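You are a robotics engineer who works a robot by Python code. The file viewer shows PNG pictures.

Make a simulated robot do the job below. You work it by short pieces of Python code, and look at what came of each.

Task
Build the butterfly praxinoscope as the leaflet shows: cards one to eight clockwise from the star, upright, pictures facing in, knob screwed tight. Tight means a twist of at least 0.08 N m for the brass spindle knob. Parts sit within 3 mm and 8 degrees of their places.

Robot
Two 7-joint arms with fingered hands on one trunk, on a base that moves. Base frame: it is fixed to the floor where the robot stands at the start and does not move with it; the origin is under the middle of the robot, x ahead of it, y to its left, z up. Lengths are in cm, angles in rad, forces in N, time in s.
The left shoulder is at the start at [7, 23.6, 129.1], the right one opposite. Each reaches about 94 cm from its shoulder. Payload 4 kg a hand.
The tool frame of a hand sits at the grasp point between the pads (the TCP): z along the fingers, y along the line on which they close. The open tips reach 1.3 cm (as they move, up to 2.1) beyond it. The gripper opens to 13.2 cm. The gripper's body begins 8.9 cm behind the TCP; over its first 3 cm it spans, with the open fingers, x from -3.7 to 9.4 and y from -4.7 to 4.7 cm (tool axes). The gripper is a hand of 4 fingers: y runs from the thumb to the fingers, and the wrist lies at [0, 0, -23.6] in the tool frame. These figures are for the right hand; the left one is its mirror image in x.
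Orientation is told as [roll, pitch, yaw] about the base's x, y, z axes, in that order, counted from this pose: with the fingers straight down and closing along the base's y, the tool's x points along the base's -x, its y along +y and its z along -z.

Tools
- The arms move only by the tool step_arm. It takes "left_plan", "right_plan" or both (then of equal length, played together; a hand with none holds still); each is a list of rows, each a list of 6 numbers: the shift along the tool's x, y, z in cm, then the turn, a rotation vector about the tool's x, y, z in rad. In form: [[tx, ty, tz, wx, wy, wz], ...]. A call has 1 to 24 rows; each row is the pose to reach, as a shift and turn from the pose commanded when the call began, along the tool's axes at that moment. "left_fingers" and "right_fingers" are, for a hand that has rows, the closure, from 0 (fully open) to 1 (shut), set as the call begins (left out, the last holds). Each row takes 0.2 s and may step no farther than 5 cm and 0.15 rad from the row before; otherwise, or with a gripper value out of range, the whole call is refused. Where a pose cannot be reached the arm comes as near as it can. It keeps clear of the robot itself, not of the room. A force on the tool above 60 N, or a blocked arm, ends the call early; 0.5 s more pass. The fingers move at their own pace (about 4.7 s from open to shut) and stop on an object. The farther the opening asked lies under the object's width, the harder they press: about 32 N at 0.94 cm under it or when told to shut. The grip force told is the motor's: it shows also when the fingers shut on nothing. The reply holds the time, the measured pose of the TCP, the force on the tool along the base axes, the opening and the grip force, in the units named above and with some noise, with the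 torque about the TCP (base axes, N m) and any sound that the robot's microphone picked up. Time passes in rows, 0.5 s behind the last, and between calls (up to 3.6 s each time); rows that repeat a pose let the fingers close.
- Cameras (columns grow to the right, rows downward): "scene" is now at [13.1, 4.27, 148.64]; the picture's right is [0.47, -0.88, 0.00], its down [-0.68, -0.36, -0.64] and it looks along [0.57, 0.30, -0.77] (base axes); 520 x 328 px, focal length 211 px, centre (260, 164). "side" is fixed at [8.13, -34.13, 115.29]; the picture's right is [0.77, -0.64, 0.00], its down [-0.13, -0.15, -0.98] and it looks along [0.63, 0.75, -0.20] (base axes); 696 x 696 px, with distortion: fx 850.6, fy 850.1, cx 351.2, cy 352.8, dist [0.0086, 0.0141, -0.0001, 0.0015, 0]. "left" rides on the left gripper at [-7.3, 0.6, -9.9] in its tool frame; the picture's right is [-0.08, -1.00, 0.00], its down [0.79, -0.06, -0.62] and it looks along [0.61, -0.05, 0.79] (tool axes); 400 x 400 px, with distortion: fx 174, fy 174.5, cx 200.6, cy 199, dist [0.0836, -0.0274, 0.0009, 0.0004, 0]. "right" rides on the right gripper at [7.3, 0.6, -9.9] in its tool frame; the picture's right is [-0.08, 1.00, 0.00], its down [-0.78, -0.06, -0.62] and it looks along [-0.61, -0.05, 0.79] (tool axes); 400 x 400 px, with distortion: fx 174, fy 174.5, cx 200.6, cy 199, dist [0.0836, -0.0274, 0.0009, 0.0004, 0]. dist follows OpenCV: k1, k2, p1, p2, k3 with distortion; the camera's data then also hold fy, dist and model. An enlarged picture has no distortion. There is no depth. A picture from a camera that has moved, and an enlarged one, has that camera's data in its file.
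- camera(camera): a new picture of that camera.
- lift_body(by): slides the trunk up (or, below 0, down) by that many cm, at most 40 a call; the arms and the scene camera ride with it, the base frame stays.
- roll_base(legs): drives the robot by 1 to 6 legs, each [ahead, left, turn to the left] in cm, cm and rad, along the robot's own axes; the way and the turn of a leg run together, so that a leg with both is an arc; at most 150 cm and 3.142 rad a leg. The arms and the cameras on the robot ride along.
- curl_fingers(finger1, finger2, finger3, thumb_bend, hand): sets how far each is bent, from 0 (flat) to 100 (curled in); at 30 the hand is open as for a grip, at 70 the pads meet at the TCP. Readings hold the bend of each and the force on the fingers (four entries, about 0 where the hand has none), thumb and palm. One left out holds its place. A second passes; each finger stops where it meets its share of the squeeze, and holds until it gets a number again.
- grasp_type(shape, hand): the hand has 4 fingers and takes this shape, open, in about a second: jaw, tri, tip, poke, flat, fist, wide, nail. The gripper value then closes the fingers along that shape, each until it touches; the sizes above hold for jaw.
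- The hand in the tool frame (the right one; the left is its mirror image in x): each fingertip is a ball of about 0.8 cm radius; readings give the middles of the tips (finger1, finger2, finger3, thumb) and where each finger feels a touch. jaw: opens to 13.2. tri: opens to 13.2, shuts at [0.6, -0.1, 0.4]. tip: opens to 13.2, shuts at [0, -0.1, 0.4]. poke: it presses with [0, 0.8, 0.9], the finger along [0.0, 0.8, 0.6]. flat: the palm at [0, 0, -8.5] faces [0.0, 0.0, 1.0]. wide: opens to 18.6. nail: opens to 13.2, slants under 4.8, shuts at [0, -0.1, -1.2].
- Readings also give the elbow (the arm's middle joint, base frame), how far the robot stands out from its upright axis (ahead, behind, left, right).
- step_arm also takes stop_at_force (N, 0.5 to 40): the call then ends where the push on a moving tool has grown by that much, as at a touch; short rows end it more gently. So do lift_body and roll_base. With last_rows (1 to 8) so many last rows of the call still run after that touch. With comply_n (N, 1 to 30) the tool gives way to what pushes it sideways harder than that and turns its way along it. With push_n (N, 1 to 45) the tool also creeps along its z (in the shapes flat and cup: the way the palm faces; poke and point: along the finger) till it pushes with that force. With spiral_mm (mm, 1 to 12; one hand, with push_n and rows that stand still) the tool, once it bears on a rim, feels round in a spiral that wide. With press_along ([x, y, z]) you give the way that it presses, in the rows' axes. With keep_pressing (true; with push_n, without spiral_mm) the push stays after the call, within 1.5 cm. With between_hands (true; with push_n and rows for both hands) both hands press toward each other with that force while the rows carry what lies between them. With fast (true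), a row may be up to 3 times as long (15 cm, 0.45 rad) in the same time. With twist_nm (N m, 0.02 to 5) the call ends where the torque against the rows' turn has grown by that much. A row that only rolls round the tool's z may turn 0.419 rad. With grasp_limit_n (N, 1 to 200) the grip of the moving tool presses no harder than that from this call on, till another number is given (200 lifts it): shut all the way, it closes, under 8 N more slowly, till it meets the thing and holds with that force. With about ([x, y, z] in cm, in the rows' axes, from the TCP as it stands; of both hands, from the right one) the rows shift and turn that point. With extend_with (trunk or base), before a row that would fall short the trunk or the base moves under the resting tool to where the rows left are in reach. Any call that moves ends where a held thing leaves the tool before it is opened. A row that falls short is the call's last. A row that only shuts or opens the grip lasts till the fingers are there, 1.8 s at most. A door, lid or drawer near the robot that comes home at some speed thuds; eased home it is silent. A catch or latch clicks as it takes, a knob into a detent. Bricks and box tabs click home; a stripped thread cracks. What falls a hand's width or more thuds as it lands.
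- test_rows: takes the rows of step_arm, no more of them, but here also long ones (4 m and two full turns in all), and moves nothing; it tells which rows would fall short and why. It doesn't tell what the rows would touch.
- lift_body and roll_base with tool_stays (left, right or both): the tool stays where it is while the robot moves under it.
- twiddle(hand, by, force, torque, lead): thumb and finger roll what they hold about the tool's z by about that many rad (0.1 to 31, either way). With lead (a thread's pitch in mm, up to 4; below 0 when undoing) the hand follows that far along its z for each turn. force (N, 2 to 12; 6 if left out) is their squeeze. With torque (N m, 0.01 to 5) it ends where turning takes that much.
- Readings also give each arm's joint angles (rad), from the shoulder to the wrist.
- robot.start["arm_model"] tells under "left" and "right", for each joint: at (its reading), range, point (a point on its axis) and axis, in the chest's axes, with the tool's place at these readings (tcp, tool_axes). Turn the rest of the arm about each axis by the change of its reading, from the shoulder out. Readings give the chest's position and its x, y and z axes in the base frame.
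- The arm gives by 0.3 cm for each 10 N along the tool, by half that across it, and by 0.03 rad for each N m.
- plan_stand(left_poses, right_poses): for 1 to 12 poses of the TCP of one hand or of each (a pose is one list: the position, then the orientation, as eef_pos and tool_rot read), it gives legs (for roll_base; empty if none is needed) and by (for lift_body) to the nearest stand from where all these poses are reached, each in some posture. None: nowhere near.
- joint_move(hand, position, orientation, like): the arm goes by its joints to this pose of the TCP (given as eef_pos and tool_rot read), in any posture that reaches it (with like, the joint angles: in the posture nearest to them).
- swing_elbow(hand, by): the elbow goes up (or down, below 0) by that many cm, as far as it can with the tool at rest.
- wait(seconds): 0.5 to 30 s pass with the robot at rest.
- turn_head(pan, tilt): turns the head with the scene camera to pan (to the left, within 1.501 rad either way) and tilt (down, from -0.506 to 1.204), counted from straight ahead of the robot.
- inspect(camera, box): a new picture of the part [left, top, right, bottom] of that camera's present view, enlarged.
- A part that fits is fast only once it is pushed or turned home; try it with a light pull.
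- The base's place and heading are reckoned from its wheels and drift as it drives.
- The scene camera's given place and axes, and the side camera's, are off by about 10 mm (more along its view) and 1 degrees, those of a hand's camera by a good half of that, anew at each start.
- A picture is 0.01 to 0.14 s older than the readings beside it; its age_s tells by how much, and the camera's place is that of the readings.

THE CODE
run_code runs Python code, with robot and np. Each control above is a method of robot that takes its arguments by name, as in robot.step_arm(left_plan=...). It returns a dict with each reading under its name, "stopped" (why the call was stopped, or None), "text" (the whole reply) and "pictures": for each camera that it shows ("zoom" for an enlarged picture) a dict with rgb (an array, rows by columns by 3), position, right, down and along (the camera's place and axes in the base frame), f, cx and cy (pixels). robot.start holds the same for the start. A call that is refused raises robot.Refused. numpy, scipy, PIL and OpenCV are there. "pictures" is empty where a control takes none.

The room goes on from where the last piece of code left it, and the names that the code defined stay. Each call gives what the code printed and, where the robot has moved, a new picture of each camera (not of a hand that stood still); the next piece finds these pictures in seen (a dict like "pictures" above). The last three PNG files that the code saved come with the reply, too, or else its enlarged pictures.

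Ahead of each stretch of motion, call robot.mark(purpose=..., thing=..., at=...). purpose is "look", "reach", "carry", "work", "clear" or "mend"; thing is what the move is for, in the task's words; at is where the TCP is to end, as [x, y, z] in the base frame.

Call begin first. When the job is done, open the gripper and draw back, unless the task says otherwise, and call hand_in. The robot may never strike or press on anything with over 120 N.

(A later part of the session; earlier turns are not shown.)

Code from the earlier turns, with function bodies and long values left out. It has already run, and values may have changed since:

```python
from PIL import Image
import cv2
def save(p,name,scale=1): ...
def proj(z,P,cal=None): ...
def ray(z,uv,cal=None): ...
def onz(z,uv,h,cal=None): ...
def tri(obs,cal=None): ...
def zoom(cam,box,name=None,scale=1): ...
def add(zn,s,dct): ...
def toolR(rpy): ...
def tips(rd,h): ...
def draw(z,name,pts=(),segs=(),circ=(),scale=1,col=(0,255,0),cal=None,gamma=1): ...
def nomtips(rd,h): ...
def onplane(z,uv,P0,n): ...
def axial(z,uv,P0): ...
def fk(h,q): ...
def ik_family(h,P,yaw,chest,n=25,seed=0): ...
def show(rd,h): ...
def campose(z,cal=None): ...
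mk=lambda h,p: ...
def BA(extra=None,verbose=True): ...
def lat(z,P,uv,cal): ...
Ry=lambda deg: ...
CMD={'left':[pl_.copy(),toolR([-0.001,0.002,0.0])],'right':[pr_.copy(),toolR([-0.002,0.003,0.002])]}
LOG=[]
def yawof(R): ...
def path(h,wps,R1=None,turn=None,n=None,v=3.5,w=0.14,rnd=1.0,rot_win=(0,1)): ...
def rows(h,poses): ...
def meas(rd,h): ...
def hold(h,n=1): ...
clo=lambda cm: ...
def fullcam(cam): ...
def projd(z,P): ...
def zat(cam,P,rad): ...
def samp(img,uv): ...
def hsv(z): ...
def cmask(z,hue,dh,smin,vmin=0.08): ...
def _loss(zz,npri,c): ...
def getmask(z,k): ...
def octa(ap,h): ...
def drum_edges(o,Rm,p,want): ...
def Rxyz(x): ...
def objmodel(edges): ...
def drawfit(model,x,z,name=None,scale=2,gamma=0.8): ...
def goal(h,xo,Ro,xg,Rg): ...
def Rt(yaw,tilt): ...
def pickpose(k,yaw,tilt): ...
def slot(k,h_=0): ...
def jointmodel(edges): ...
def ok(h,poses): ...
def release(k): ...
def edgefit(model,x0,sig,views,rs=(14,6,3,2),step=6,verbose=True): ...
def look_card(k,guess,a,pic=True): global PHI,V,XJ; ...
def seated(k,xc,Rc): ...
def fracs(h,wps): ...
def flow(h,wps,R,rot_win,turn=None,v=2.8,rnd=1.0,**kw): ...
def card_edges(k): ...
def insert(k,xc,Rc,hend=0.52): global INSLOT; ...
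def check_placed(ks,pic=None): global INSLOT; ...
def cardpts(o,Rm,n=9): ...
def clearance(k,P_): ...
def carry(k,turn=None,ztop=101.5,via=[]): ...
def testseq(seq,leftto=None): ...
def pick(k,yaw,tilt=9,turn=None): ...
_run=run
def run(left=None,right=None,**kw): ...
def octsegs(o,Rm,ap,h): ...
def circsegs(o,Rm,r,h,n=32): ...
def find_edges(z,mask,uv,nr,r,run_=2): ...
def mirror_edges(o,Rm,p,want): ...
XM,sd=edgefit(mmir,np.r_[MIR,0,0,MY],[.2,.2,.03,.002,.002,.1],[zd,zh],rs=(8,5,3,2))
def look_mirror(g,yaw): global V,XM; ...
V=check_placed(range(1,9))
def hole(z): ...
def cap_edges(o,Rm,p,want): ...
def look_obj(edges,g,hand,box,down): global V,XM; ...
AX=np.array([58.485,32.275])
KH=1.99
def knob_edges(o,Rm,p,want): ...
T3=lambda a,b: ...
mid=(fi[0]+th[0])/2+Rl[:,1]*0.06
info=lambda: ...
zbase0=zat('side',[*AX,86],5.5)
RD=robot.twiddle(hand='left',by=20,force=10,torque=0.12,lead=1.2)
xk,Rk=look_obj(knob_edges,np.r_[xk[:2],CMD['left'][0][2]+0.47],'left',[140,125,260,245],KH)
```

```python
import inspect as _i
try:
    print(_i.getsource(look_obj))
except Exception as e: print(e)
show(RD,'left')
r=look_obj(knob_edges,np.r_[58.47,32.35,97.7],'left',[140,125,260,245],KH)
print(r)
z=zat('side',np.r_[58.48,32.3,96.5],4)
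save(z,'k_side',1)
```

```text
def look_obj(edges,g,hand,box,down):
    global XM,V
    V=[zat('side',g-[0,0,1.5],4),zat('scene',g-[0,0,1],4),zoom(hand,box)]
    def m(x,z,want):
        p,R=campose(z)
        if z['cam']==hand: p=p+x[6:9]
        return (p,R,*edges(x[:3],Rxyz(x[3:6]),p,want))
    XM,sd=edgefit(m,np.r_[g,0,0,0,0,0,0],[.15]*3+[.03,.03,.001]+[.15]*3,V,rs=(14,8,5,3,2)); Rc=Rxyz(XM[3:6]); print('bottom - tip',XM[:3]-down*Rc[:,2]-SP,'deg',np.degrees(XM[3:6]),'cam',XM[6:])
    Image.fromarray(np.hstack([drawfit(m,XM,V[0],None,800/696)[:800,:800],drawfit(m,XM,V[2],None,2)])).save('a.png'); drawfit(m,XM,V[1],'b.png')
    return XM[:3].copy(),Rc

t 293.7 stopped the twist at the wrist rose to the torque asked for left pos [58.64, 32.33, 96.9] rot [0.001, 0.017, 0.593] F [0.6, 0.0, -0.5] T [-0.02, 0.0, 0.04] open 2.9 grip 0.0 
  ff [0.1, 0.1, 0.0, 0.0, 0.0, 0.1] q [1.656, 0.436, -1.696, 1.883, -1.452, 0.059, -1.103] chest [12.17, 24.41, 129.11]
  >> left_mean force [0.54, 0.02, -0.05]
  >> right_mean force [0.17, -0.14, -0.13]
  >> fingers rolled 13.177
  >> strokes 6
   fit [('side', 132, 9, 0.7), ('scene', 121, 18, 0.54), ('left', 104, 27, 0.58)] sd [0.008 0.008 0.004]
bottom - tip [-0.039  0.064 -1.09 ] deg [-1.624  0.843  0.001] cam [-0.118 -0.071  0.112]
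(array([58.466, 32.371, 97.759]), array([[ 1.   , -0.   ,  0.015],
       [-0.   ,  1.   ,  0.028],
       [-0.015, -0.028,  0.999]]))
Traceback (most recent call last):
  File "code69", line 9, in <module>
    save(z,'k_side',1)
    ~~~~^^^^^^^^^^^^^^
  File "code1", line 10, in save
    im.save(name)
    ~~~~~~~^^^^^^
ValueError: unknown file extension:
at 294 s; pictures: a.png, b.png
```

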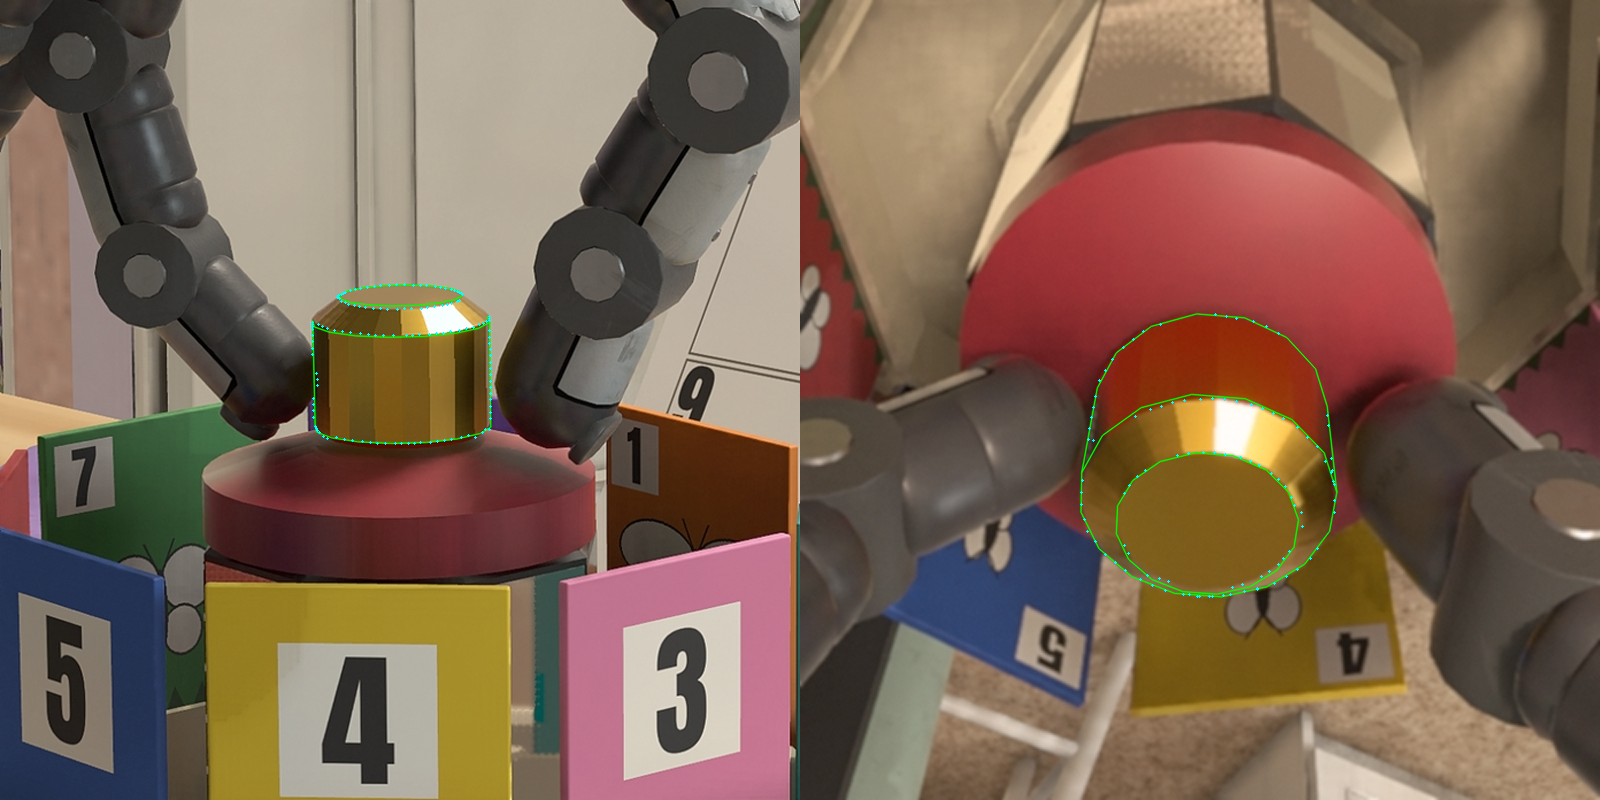

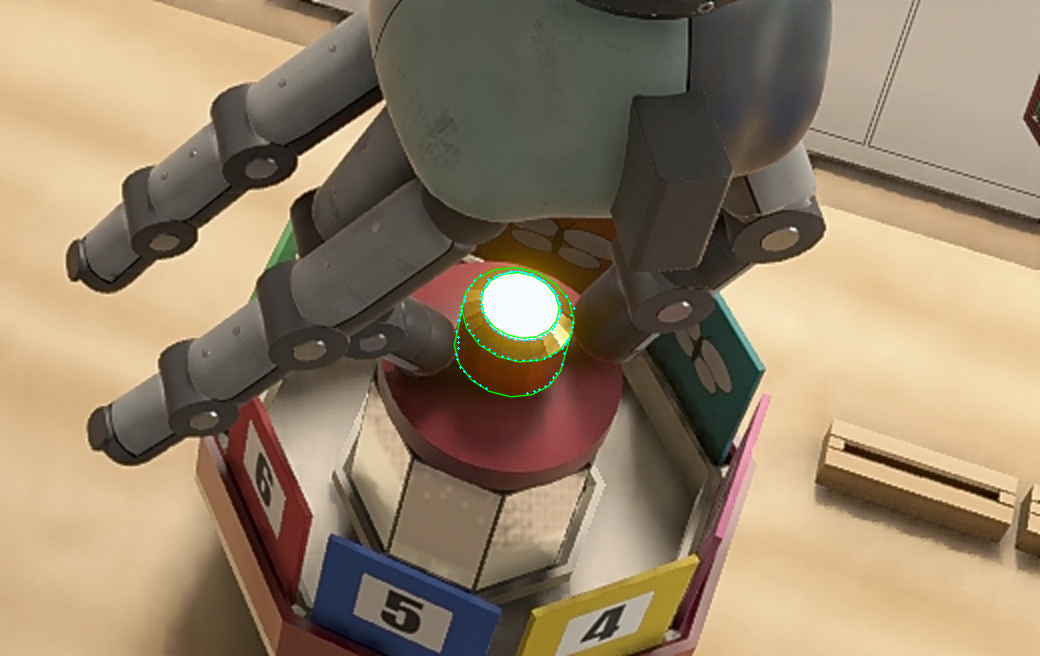

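```python
print({k:zbase0[k] for k in ('position','right','down','along','f','cx','cy')}, zbase0['rgb'].shape)
fz=fullcam('side')
print({k:fz[k] for k in ('position','right','down','along','f','cx','cy')})
zb=zat('side',np.r_[58.48,32.3,84],9)
print({k:zb[k] for k in ('position','right','down','along','f','cx','cy')})
Image.fromarray(np.hstack([zbase0['rgb'],zb['rgb']])).save('a.png')
zk=zat('side',np.r_[58.48,32.3,96.],2); save(zk,'b.png',2)
```

```text
{'position': array([  8.13, -34.13, 115.29]), 'right': array([ 0.77 , -0.638,  0.   ]), 'down': array([-0.127, -0.153, -0.98 ]), 'along': array([ 0.626,  0.754, -0.199]), 'f': 5102.5, 'cx': 535.1, 'cy': -331.4} (696, 696, 3)
{'position': array([  8.13, -34.13, 115.29]), 'right': array([ 0.77 , -0.638,  0.   ]), 'down': array([-0.127, -0.153, -0.98 ]), 'along': array([ 0.626,  0.754, -0.199]), 'f': 850.6, 'cx': 351.2, 'cy': 352.8}
{'position': array([  8.13, -34.13, 115.29]), 'right': array([ 0.77 , -0.638,  0.   ]), 'down': array([-0.127, -0.153, -0.98 ]), 'along': array([ 0.626,  0.754, -0.199]), 'f': 3363.5, 'cx': 473.5, 'cy': -175.1}
at 294 s; pictures: a.png, b.png
```

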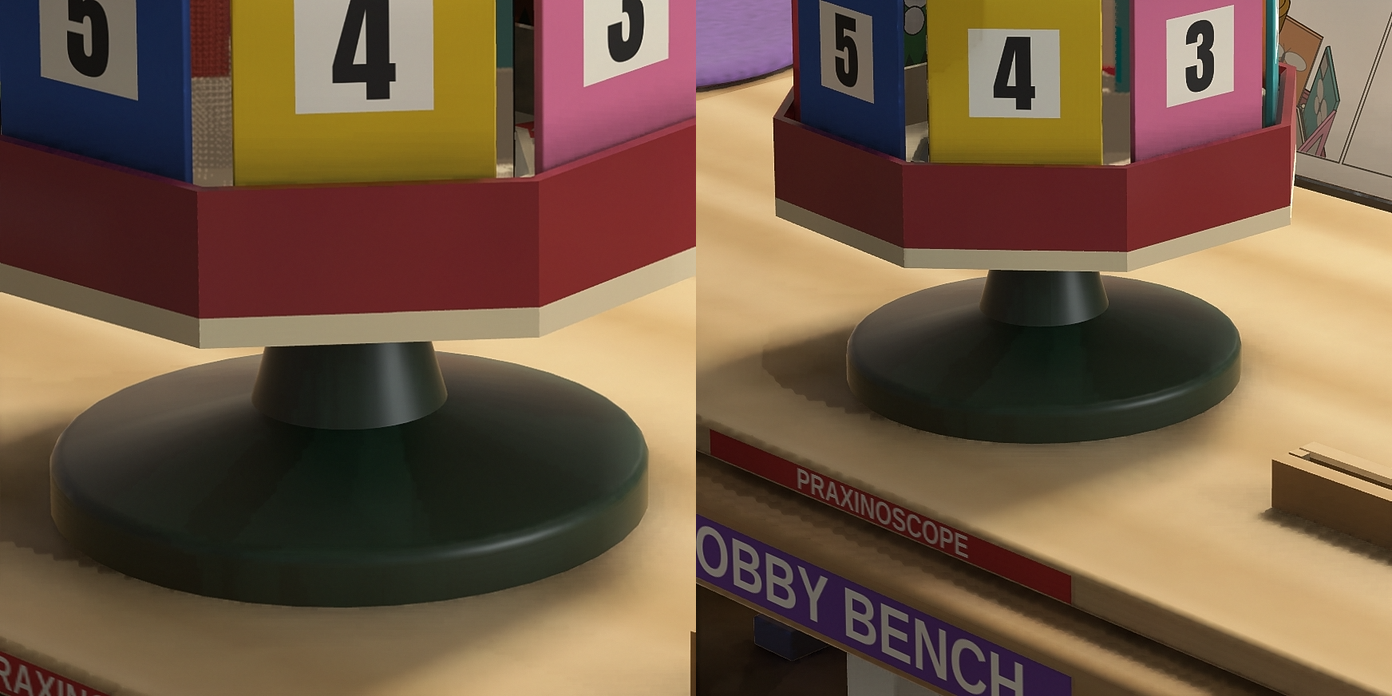

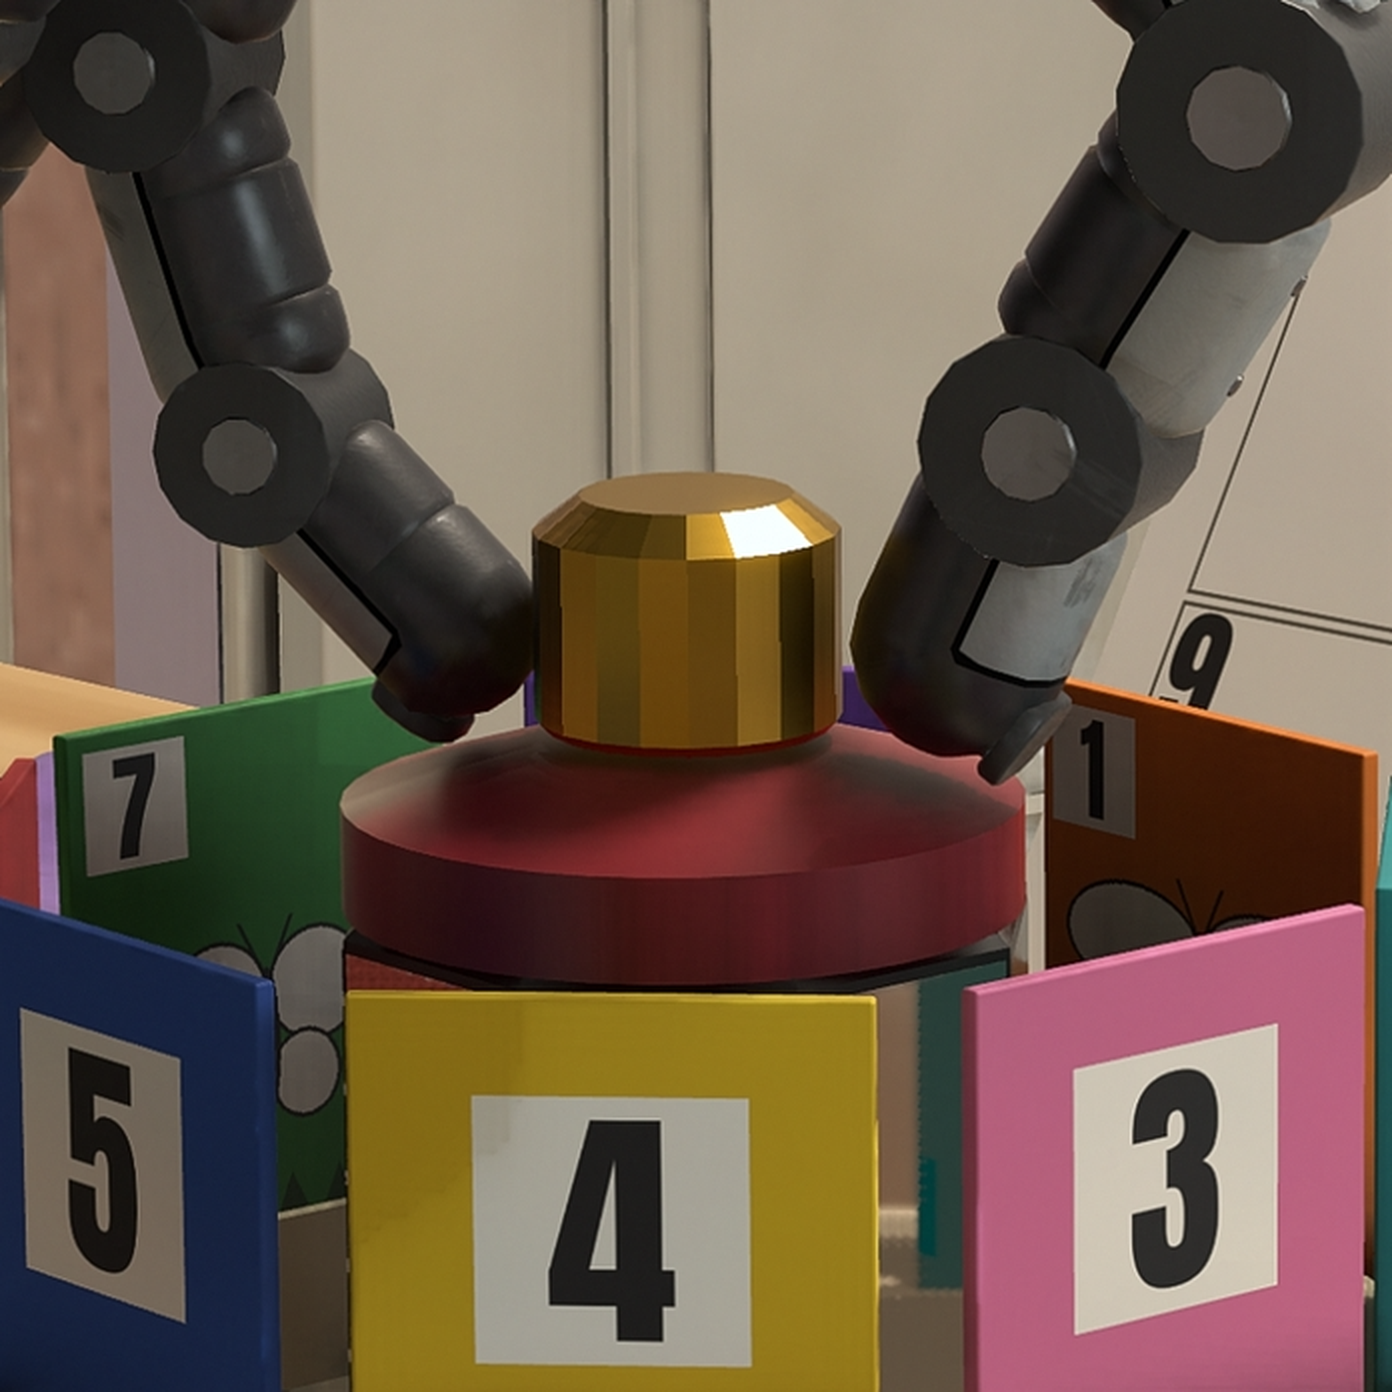

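```python
zb1=zoom('side',[262,408,378,524]); print(zb1['f'],zb1['cx'],zb1['cy'])
def enh(a): return (np.clip(a.astype(float)/110,0,1)**0.7*255).astype(np.uint8)
d=np.clip(128+4*(zb1['rgb'].astype(float)-zbase0['rgb']),0,255).astype(np.uint8)
Image.fromarray(np.vstack([enh(zbase0['rgb'][320:640]),enh(zb1['rgb'][320:640]),d[320:640]])).resize((1044,1440)).save('a.png')
```

```text
5102.5 535.1 -331.4
at 294 s; pictures: a.png
```

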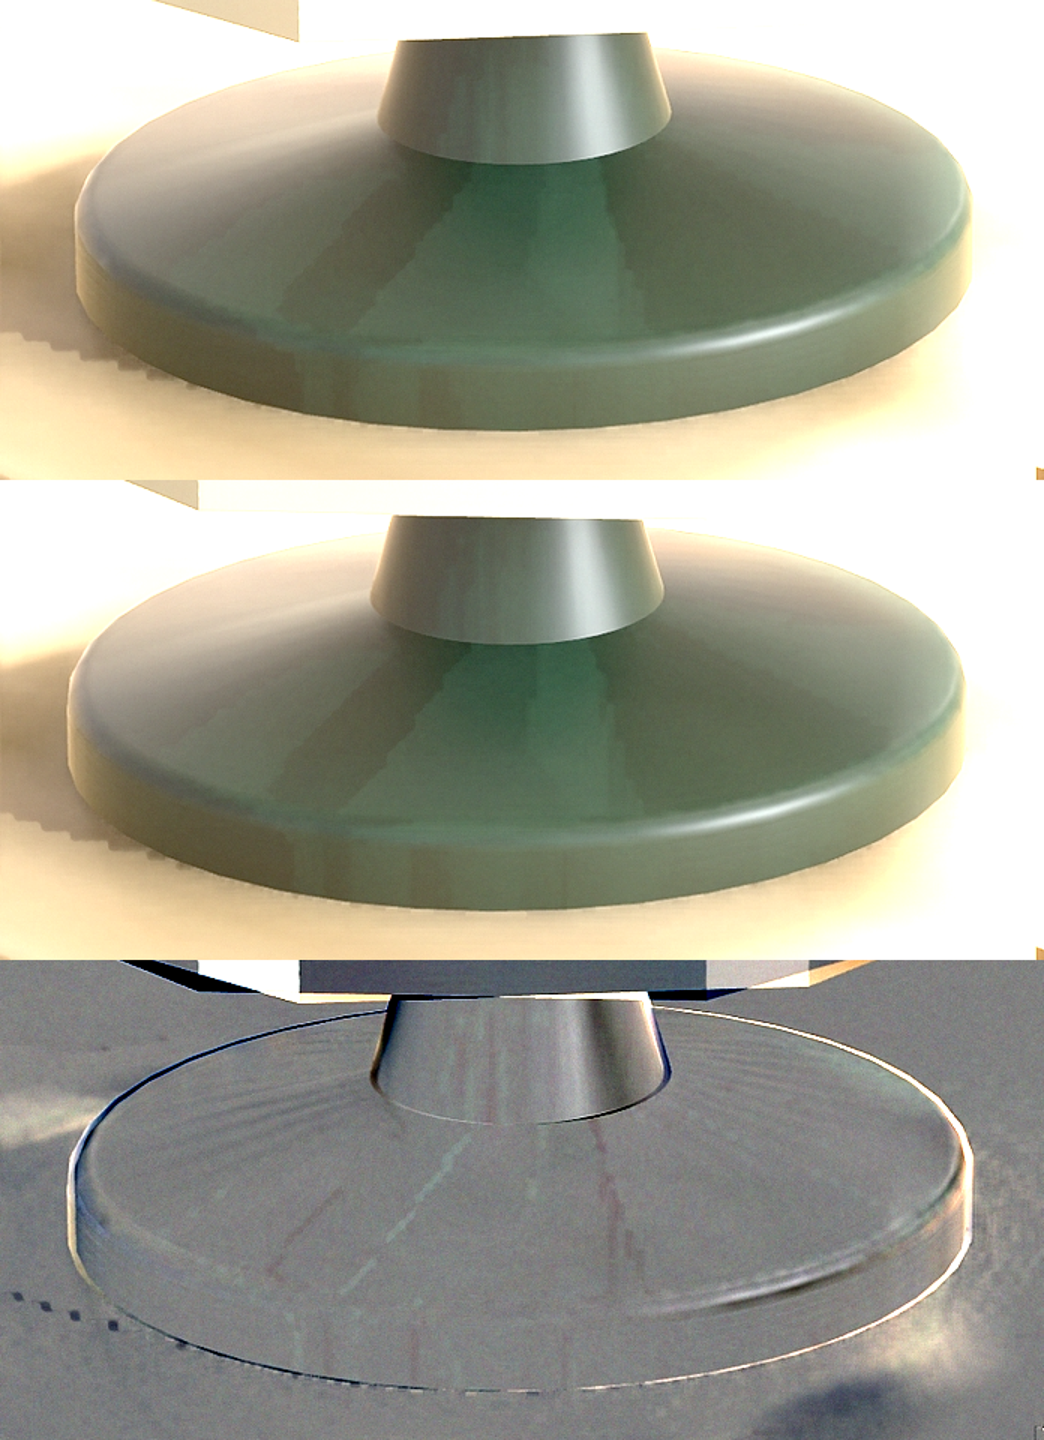

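```python
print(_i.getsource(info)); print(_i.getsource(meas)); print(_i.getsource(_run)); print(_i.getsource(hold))
L=[]
for i in range(8):
    r_=robot.inspect(camera='left',box=[190,190,210,210]); L.append(list(r_['left_eef_pos'])+list(r_['left_tool_rot'])+list(r_['left_contact_force'])+list(r_['left_torque']))
L=np.array(L); print(L); print(L.mean(0), r_['time'])
```

```text
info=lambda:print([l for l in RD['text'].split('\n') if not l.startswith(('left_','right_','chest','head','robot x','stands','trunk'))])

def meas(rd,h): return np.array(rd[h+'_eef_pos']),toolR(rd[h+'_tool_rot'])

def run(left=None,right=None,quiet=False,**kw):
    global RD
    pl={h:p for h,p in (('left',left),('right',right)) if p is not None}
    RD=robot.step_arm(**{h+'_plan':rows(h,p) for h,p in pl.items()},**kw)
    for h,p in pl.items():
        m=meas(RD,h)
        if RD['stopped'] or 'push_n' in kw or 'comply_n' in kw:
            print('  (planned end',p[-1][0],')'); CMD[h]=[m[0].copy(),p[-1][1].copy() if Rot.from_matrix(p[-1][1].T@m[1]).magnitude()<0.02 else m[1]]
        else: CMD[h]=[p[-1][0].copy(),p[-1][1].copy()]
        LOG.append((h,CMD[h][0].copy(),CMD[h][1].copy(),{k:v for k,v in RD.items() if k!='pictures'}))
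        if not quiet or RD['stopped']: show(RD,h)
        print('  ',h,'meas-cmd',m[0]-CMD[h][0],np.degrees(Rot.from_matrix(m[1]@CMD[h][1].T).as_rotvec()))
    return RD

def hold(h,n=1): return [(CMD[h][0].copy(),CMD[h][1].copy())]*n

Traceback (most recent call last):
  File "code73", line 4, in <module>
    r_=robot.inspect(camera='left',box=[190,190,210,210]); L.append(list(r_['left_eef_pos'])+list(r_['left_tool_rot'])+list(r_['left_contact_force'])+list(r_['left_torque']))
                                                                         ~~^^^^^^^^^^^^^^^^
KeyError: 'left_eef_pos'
at 294 s; pictures: 540_zoom.png
```

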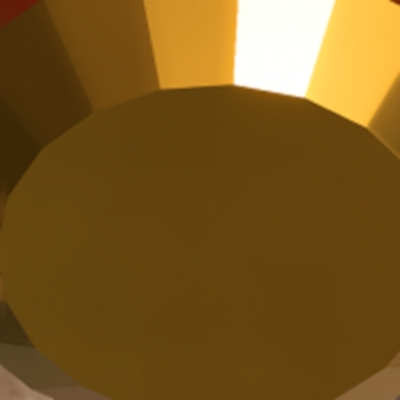

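```python
z=V[2]; print(z['position'], campose(z)[0], XM)
ps=np.array([robot.inspect(camera='left',box=[190,190,210,210])['pictures']['zoom']['position'] for i in range(4)]); print(ps)
p,R=CMD['left']; print(p+R@np.r_[-7.3,0.6,-9.9])
for l in LOG[-4:]: print(l[0],l[1],l[3][l[0]+'_eef_pos'],l[3][l[0]+'_tool_rot'])
Image.fromarray(np.zeros((8,8,3),np.uint8)).save('a.png')
```

```text
[ 64.44  37.   106.44] [ 64.594  37.086 106.36 ] [58.466 32.371 97.759 -0.028  0.015  0.    -0.118 -0.071  0.112]
[[ 64.44  37.   106.44]
 [ 64.44  37.   106.44]
 [ 64.44  37.   106.44]
 [ 64.44  37.   106.44]]
[ 64.503  36.992 106.675]
left [54.34  50.189 84.95 ] [54.28, 50.1, 84.9] [0.0, 0.003, 0.19]
left [58.415 32.414 98.98 ] [58.39, 32.4, 99.04] [0.002, 0.003, 0.19]
left [58.43 32.44 97.64] [58.43, 32.44, 97.64] [0.002, 0.003, 0.19]
left [58.47 32.44 97.72] [58.47, 32.44, 97.72] [0.002, 0.001, 0.19]
at 294 s; pictures: a.png
```

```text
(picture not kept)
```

```python
C=np.array([[-0.08,-1.0,0],[0.79,-0.06,-0.62],[0.61,-0.05,0.79]]).T; u,_,vt=np.linalg.svd(C); C=u@vt
Rt=V[2]['R_']@C.T; print(Rt, yawof(Rt)); print('tcp from camera',V[2]['position']-Rt@np.r_[-7.3,0.6,-9.9])
s=robot.start['pictures']['left']; Rs=np.array([s['right'],s['down'],s['along']]).T; p0,R0=meas(robot.start,'left'); print(R0.T@Rs, R0.T@(s['position']-p0))
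s=seen['left']; Rs=np.array([s['right'],s['down'],s['along']]).T; print(s['position'],Rs@C.T)
```

```text
[[-0.83  -0.557 -0.017]
 [-0.557  0.83  -0.01 ]
 [ 0.02   0.001 -1.   ]] 33.8817009006984
tcp from camera [58.546 32.334 96.685]
[[-0.08   0.785  0.614]
 [-0.997 -0.063 -0.049]
 [ 0.    -0.616  0.787]] [-7.29   0.487 -9.905]
[ 64.44  37.   106.44] [[-0.83  -0.557 -0.017]
 [-0.557  0.83  -0.01 ]
 [ 0.02   0.001 -1.   ]]
at 294 s; pictures: none, as the robot has not moved
```

```python
CMD['left'][0]=np.r_[58.57,32.31,96.88]
T=np.r_[58.40,32.43,97.30]; Y0=yawof(CMD['left'][1]); print(Y0, Ry(Y0))
robot.mark(purpose='work',thing='brass spindle knob',at=[float(x) for x in T])
run(left=[(T,Ry(Y0))])
z=zoom('left',[140,125,260,245]); z2=zat('side',np.r_[58.48,32.3,96.],2)
Image.fromarray(np.hstack([z2['rgb'],cv2.resize(z['rgb'],(696,696))])).save('a.png')
print(RD['left_fingertips'])
```

```text
34.033584843281886 [[-0.829 -0.559 -0.002]
 [-0.559  0.829 -0.001]
 [ 0.002  0.    -1.   ]]
t 294.4 stopped None left pos [58.4, 32.51, 97.3] rot [0.002, 0.005, 0.594] F [0.3, -0.5, 0.9] T [0.03, -0.04, 0.03] open 2.95 grip 0.0 
  ff [0.0, 0.0, 0.1, 0.0, 0.0, 0.0] q [1.693, 0.433, -1.726, 1.906, -1.433, 0.07, -1.079] chest [12.14, 24.39, 129.08]
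  >> left joints allow a turn about the tool's z of [1.92, -4.014]
   left meas-cmd [0.   0.08 0.  ] [-0.065  0.302 -0.   ]
[[-2.28, 10.0, -1.06], [-0.03, 2.26, 0.47], [2.31, 10.22, -1.23], [-0.06, -2.51, 0.41]]
at 294 s; pictures: scene, left, side, a.png
```

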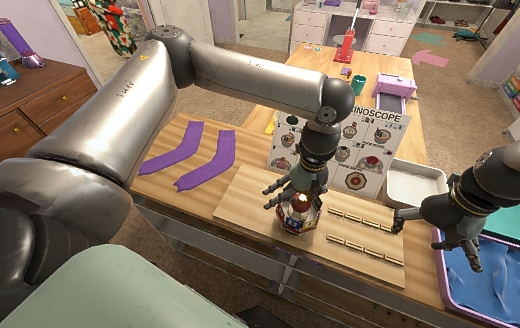

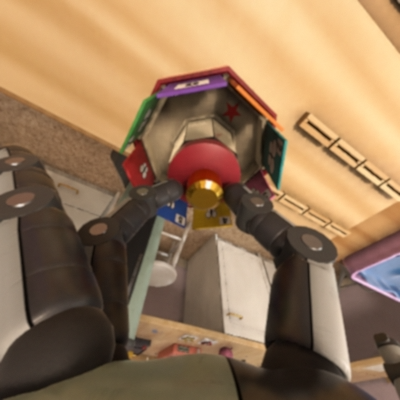

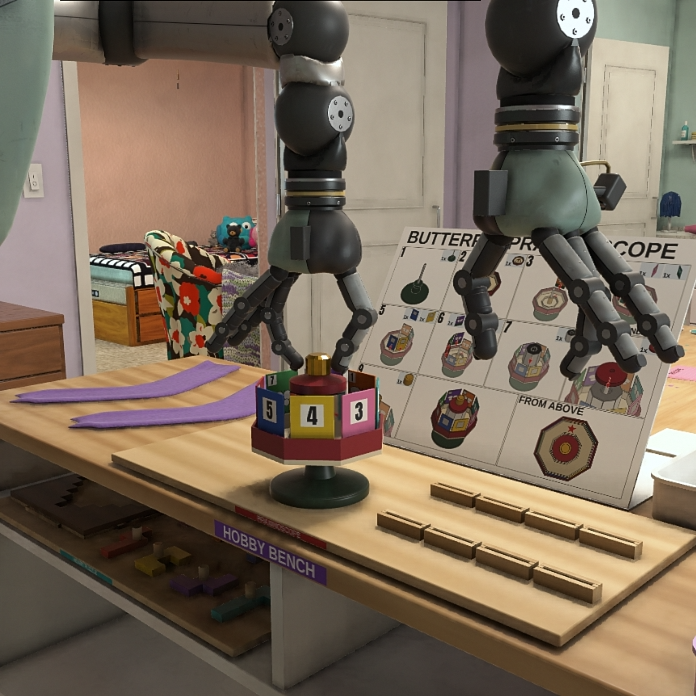

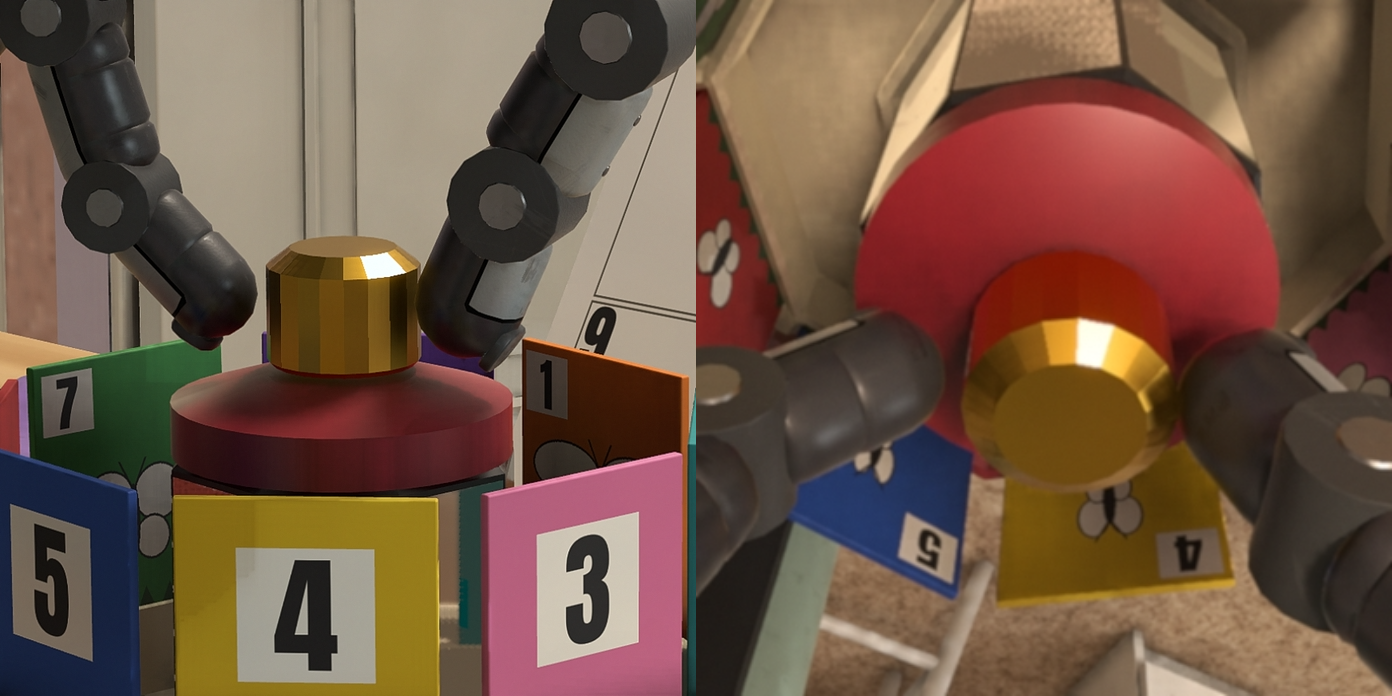

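```python
p,R=CMD['left']; T=p-0.07*R[:,1]
zb1=zoom('side',[262,408,378,524])
run(left=[(T,R)]*3,left_fingers=1,grasp_limit_n=14)
print(RD['left_fingertips'])
assert RD['left_grip_force']>8 and 2.0<RD['left_opening']<2.7
ft=np.array(RD['left_fingertips']); mid=(ft[1]+ft[3])/2; print(mid)
plan=[[0,0,0,0,0,0]]*2+[[0,0,0,0,0,0.025*(i+1)] for i in range(16)]
RD=robot.step_arm(left_plan=plan,about=[float(mid[0]),float(mid[1]),0],push_n=5,twist_nm=0.12)
show(RD,'left'); info(); CMD['left']=list(meas(RD,'left'))
z=zoom('left',[140,125,260,245]); z2=zat('side',np.r_[58.48,32.3,96.],2); zb2=zoom('side',[262,408,378,524])
Image.fromarray(np.vstack([np.hstack([z2['rgb'],cv2.resize(z['rgb'],(696,696))]),np.hstack([zb1['rgb'],zb2['rgb']])])).save('a.png')
```

```text
t 296.8 stopped None left pos [58.44, 32.27, 97.44] rot [0.0, 0.004, 0.595] F [-0.4, 0.3, 0.3] T [0.03, -0.01, 0.04] open 1.95 grip 13.5 
  ff [0.0, 12.9, 0.0, 0.0, 13.0, 0.0] q [1.714, 0.428, -1.756, 1.908, -1.407, 0.082, -1.073] chest [12.21, 24.41, 129.05]
  >> left_mean force [0.37, -0.6, -0.01]
  >> left_touch [None, [-0.08, 1.22, 0.37], None, [0.06, -1.33, 0.29]]
  >> right_mean force [0.06, -0.05, 0.19]
  >> left joints allow a turn about the tool's z of [1.92, -4.014]
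   left meas-cmd [ 0.001 -0.102  0.14 ] [-0.128  0.19   0.057]
[[-2.25, 8.12, 0.21], [0.0, 1.67, 0.5], [2.29, 7.81, 0.44], [0.02, -2.02, 0.21]]
Traceback (most recent call last):
  File "code77", line 5, in <module>
    assert RD['left_grip_force']>8 and 2.0<RD['left_opening']<2.7
           ^^^^^^^^^^^^^^^^^^^^^^^^^^^^^^^^^^^^^^^^^^^^^^^^^^^^^^
AssertionError
at 297 s; pictures: scene, left, side, 550_zoom.png
```

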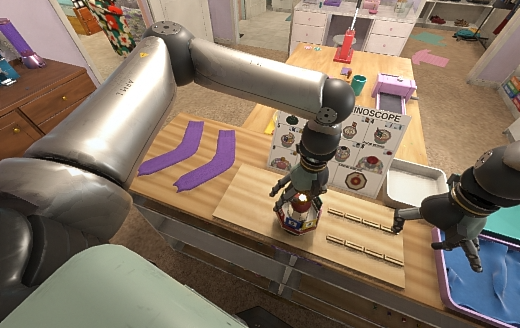

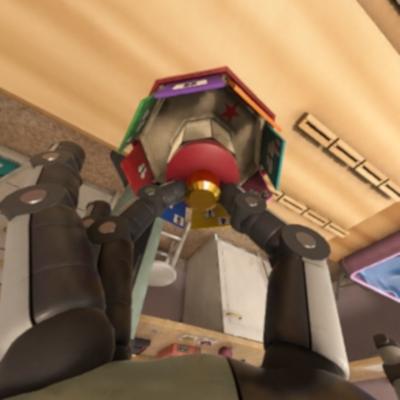

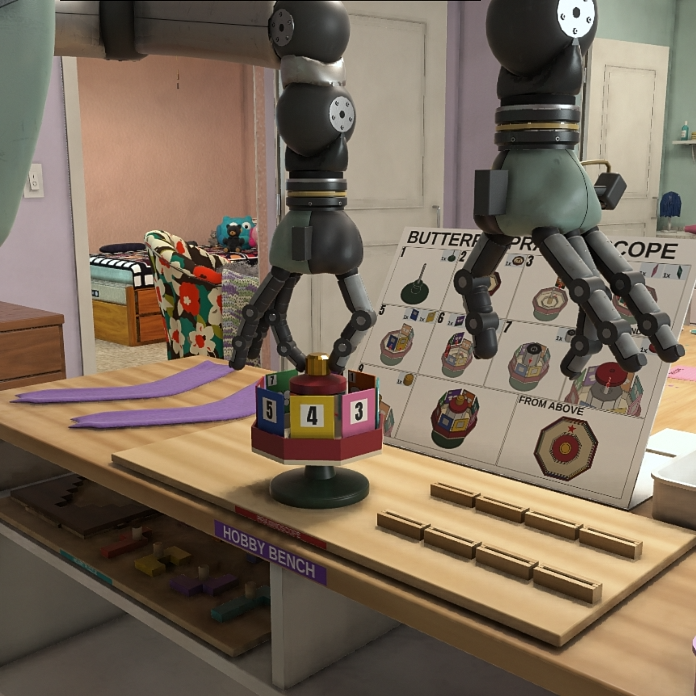

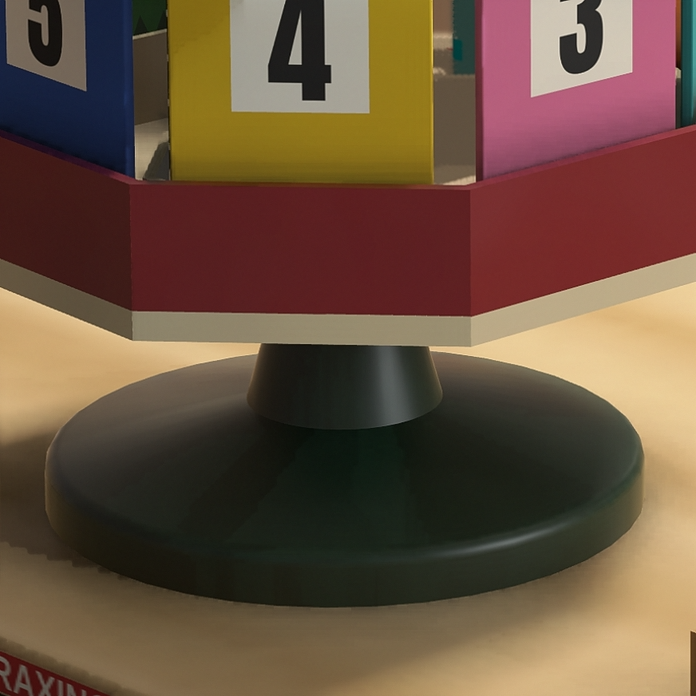

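```python
plan=[[0,0,0,0,0,0]]*2+[[0,0,0,0,0,0.025*(i+1)] for i in range(16)]
RD=robot.step_arm(left_plan=plan,about=[0,-0.12,0],push_n=5,twist_nm=0.115)
show(RD,'left'); info(); CMD['left']=list(meas(RD,'left'))
z=zoom('left',[140,125,260,245]); z2=zat('side',np.r_[58.48,32.3,96.],2); zb2=zoom('side',[262,408,378,524])
Image.fromarray(np.vstack([np.hstack([z2['rgb'],cv2.resize(z['rgb'],(696,696))]),np.hstack([zb1['rgb'],zb2['rgb']])])).save('a.png')
```

```text
t 299.2 stopped stopped in row 8 (left hand): the torque grew by the amount asked; the commanded pose is now the measured one left pos [58.32, 32.41, 97.15] rot [-0.002, 0.001, 0.473] F [-0.2, 0.2, -0.8] T [0.06, 0.03, 0.11] open 2.07 grip 13.8 
  ff [0.0, 14.9, 0.1, 0.1, 13.7, 0.0] q [1.716, 0.428, -1.765, 1.911, -1.398, 0.079, -1.19] chest [12.18, 24.42, 129.04]
  >> left_touch [None, [-0.08, 1.23, 0.43], None, [-0.07, -1.28, 0.2]]
  >> left joints allow a turn about the tool's z of [1.92, -4.189]
  >> stopped in row 8 (left hand) the torque grew by the amount asked; the commanded pose is now the measured one
['time: 299.2', "left joints allow a turn about the tool's z of: [1.92, -4.189]", 'stopped in row 8 (left hand): the torque grew by the amount asked; the commanded pose is now the measured one']
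at 299 s; pictures: scene, left, side, a.png
```

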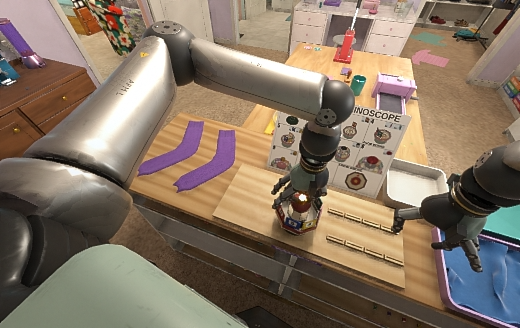

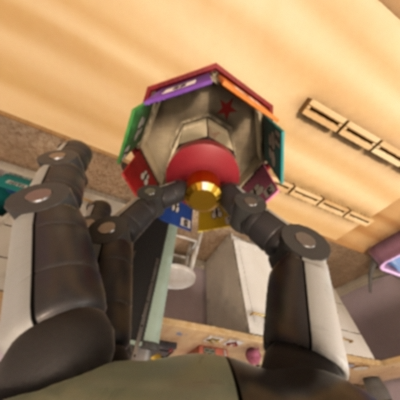

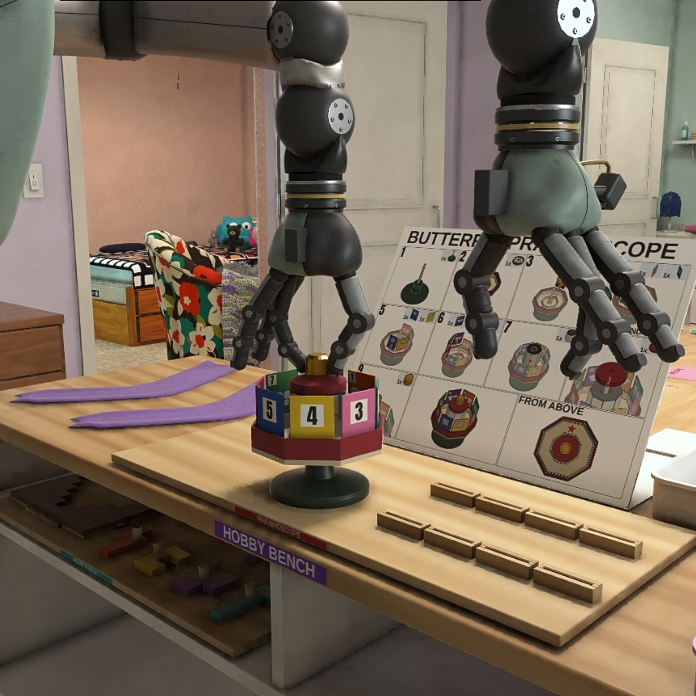

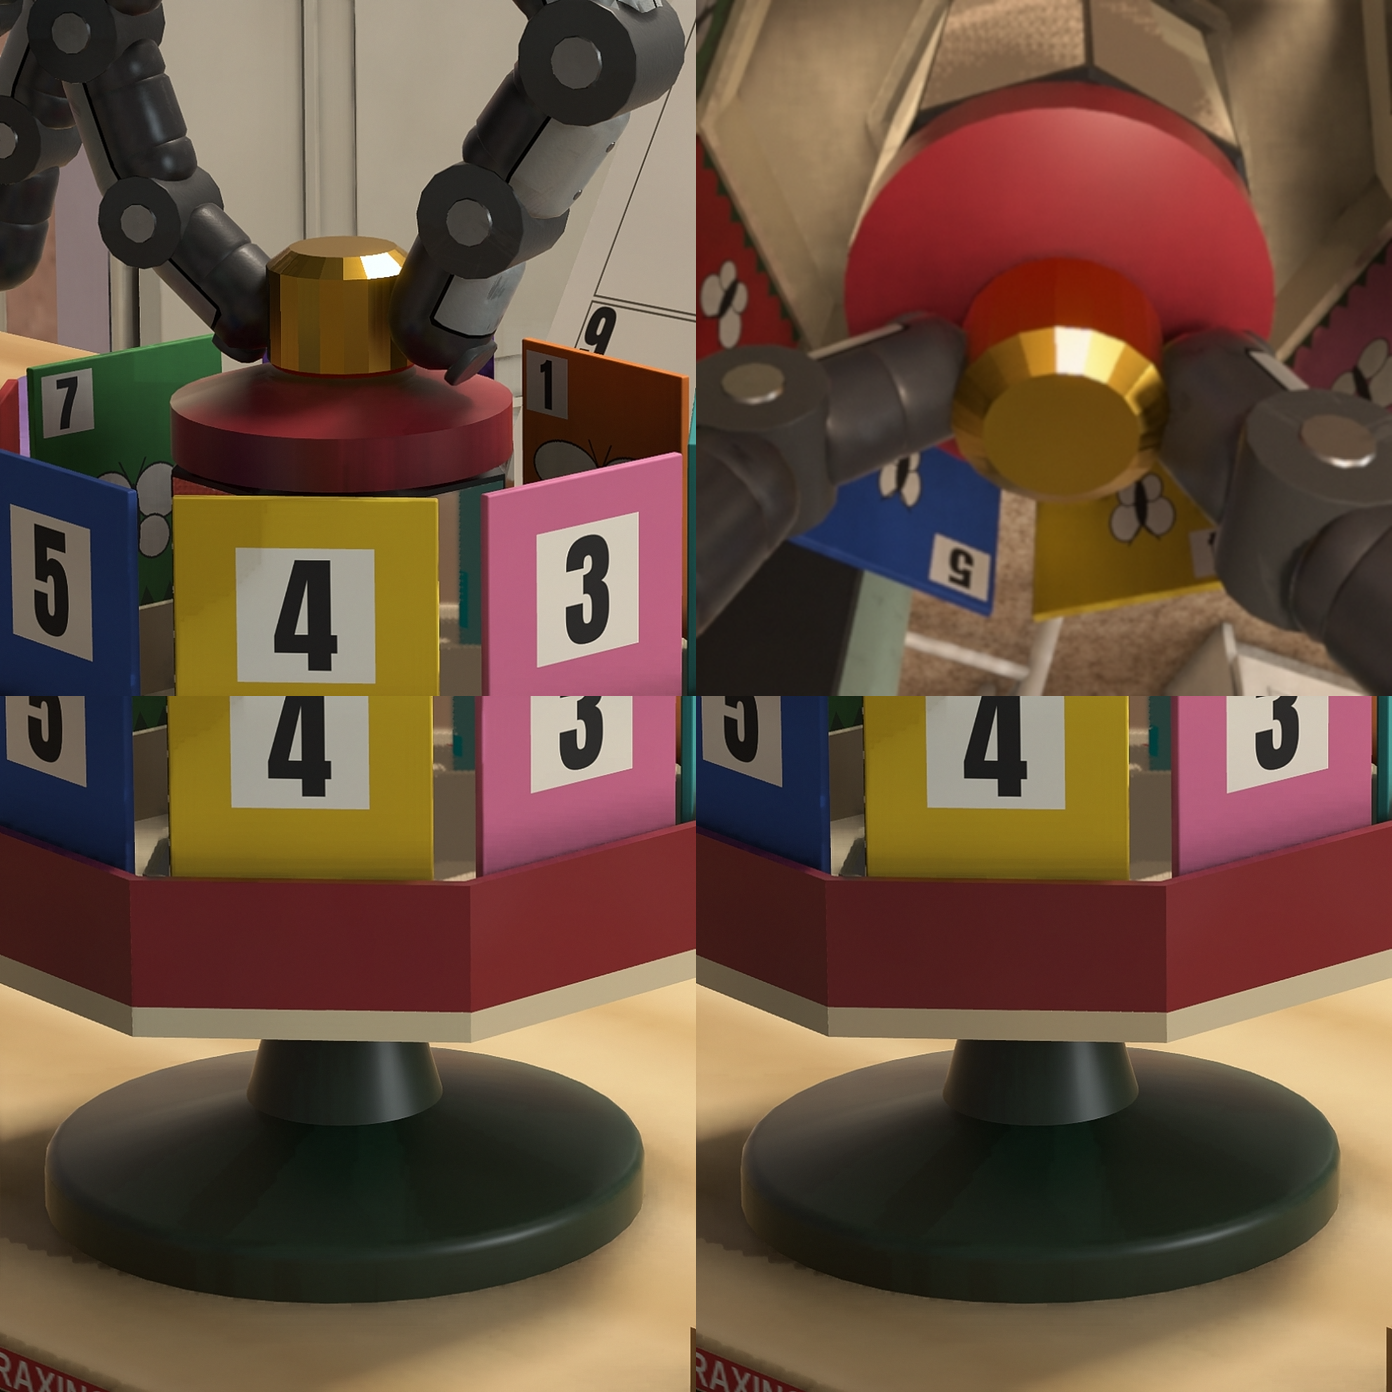

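```python
for l in [l for l in LOG if l[0]=='left'][-22:]: print(l[3]['time'],l[3]['left_torque'],l[3]['left_grip_force'],l[3]['left_tool_rot'][2])
A=np.array([l[3]['left_torque'] for l in LOG]); print(len(A),A.mean(0),A.std(0))
A=np.array([l[3]['right_torque'] for l in LOG]); print(len(A),A.mean(0),A.std(0))
print(RD['text'])
r_=robot.camera(camera='left'); print(r_['text'])
```

```text
8.8 [0.02, 0.0, -0.02] 0.0 0.001
16.3 [0.01, 0.02, 0.0] 0.1 -0.003
18.0 [0.02, -0.01, -0.02] 14.0 -0.003
22.3 [0.0, 0.01, 0.0] 13.3 -0.003
27.4 [-0.02, -0.02, 0.02] 14.6 -0.002
33.3 [0.0, -0.01, 0.0] 0.1 -0.002
167.0 [0.02, 0.02, -0.04] 0.1 0.129
169.8 [0.01, 0.03, 0.05] 0.0 0.129
171.5 [0.0, -0.03, 0.01] 11.8 0.129
175.6 [0.0, -0.02, -0.02] 11.1 0.193
180.5 [0.01, 0.01, 0.01] 12.2 0.191
186.2 [-0.02, -0.02, 0.01] 0.0 0.19
206.7 [0.0, 0.02, -0.03] 0.1 0.19
208.4 [0.03, 0.02, 0.0] 0.1 0.19
210.1 [-0.01, 0.0, 0.0] 10.2 0.19
214.5 [0.01, -0.01, 0.02] 9.7 0.19
217.9 [0.04, 0.0, -0.03] 9.9 0.19
219.3 [0.04, 0.02, -0.05] 9.6 0.19
294.4 [0.03, -0.04, 0.03] 0.0 0.594
296.8 [0.03, -0.01, 0.04] 13.5 0.595
71 [0.006 0.    0.001] [0.02  0.017 0.024]
71 [-0.003  0.003  0.003] [0.022 0.02  0.023]
time: 299.2
left_eef_pos: [58.32, 32.41, 97.15]
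left_tool_rot: [-0.002, 0.001, 0.473]
left_contact_force: [-0.2, 0.2, -0.8]
left_torque: [0.06, 0.03, 0.11]
left_opening: 2.07
left_grip_force: 13.8
left_shape: tip
left_bend: [26.0, 65.0, 27.0, 64.0]
left_finger forces: [0.0, 14.9, 0.1, 0.1, 13.7, 0.0]
left_fingertips: [[-2.23, 7.7, 0.41], [0.0, 1.67, 0.5], [2.22, 7.71, 0.5], [0.03, -1.92, 0.26]]
left_touch: [-, [-0.08, 1.23, 0.43], -, [-0.07, -1.28, 0.2]]
left_joint angles: [1.716, 0.428, -1.765, 1.911, -1.398, 0.079, -1.19]
left_elbow: [51.27, 59.41, 133.23]
right_eef_pos: [58.22, 5.69, 102.15]
right_tool_rot: [-0.001, -0.001, -3.141]
right_contact_force: [-0.4, 0.1, 0.1]
right_torque: [0.02, -0.05, 0.0]
right_opening: 6.43
right_grip_force: 0.1
right_shape: tip
right_bend: [1.0, 51.0, 1.0, 51.0]
right_finger forces: [0.1, 0.0, 0.1, 0.0, 0.0, 0.0]
right_fingertips: [[2.33, 10.29, -1.18], [-0.01, 4.0, 0.52], [-2.29, 10.21, -1.18], [0.07, -4.16, 0.31]]
right_joint angles: [2.079, 0.665, -2.073, 2.075, -1.23, 0.258, -1.787]
right_elbow: [44.65, -18.59, 141.57]
left joints allow a turn about the tool's z of: [1.92, -4.189]
trunk travel left (down, up): [-77.0, 17.0]
robot x, y, heading: [11.89, 24.59, -0.0]
stands out: [56.6, 28.8, 41.7, 50.7]
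chest position: [12.18, 24.42, 129.04]
chest axes: [[1.0, 0.0003, -0.0038], [-0.0003, 1.0, 0.0003], [0.0038, -0.0003, 1.0]]
head pan, tilt: [0.485, 0.871]
stopped in row 8 (left hand): the torque grew by the amount asked; the commanded pose is now the measured one
taken
at 299 s; pictures: none, as the robot has not moved
```

```python
L=[]
for i in range(5):
    r_=robot.wait(seconds=0.5); L.append(r_['left_torque']); print(r_['time'],r_['left_torque'],r_['left_contact_force'],[ (k,r_[k]) for k in r_ if 'mean' in k and k.startswith('left')])
print(np.mean(L,0))
```

```text
299.7 [0.01, 0.03, 0.11] [-0.8, -0.2, -0.1] [('left_mean force', [0.35, 0.23, -0.02])]
300.2 [0.03, 0.01, 0.15] [0.4, 0.0, 0.9] [('left_mean force', [0.2, 0.3, -0.03])]
300.7 [0.02, 0.02, 0.14] [0.6, 0.5, 0.8] [('left_mean force', [0.3, -0.07, -0.08])]
301.2 [0.04, 0.02, 0.13] [0.8, -0.5, 0.7] [('left_mean force', [0.35, -0.34, 0.38])]
301.8 [0.03, 0.04, 0.09] [0.8, 0.4, -0.5] [('left_mean force', [0.59, 0.1, 0.26])]
[0.026 0.024 0.124]
at 302 s; pictures: scene, side
```

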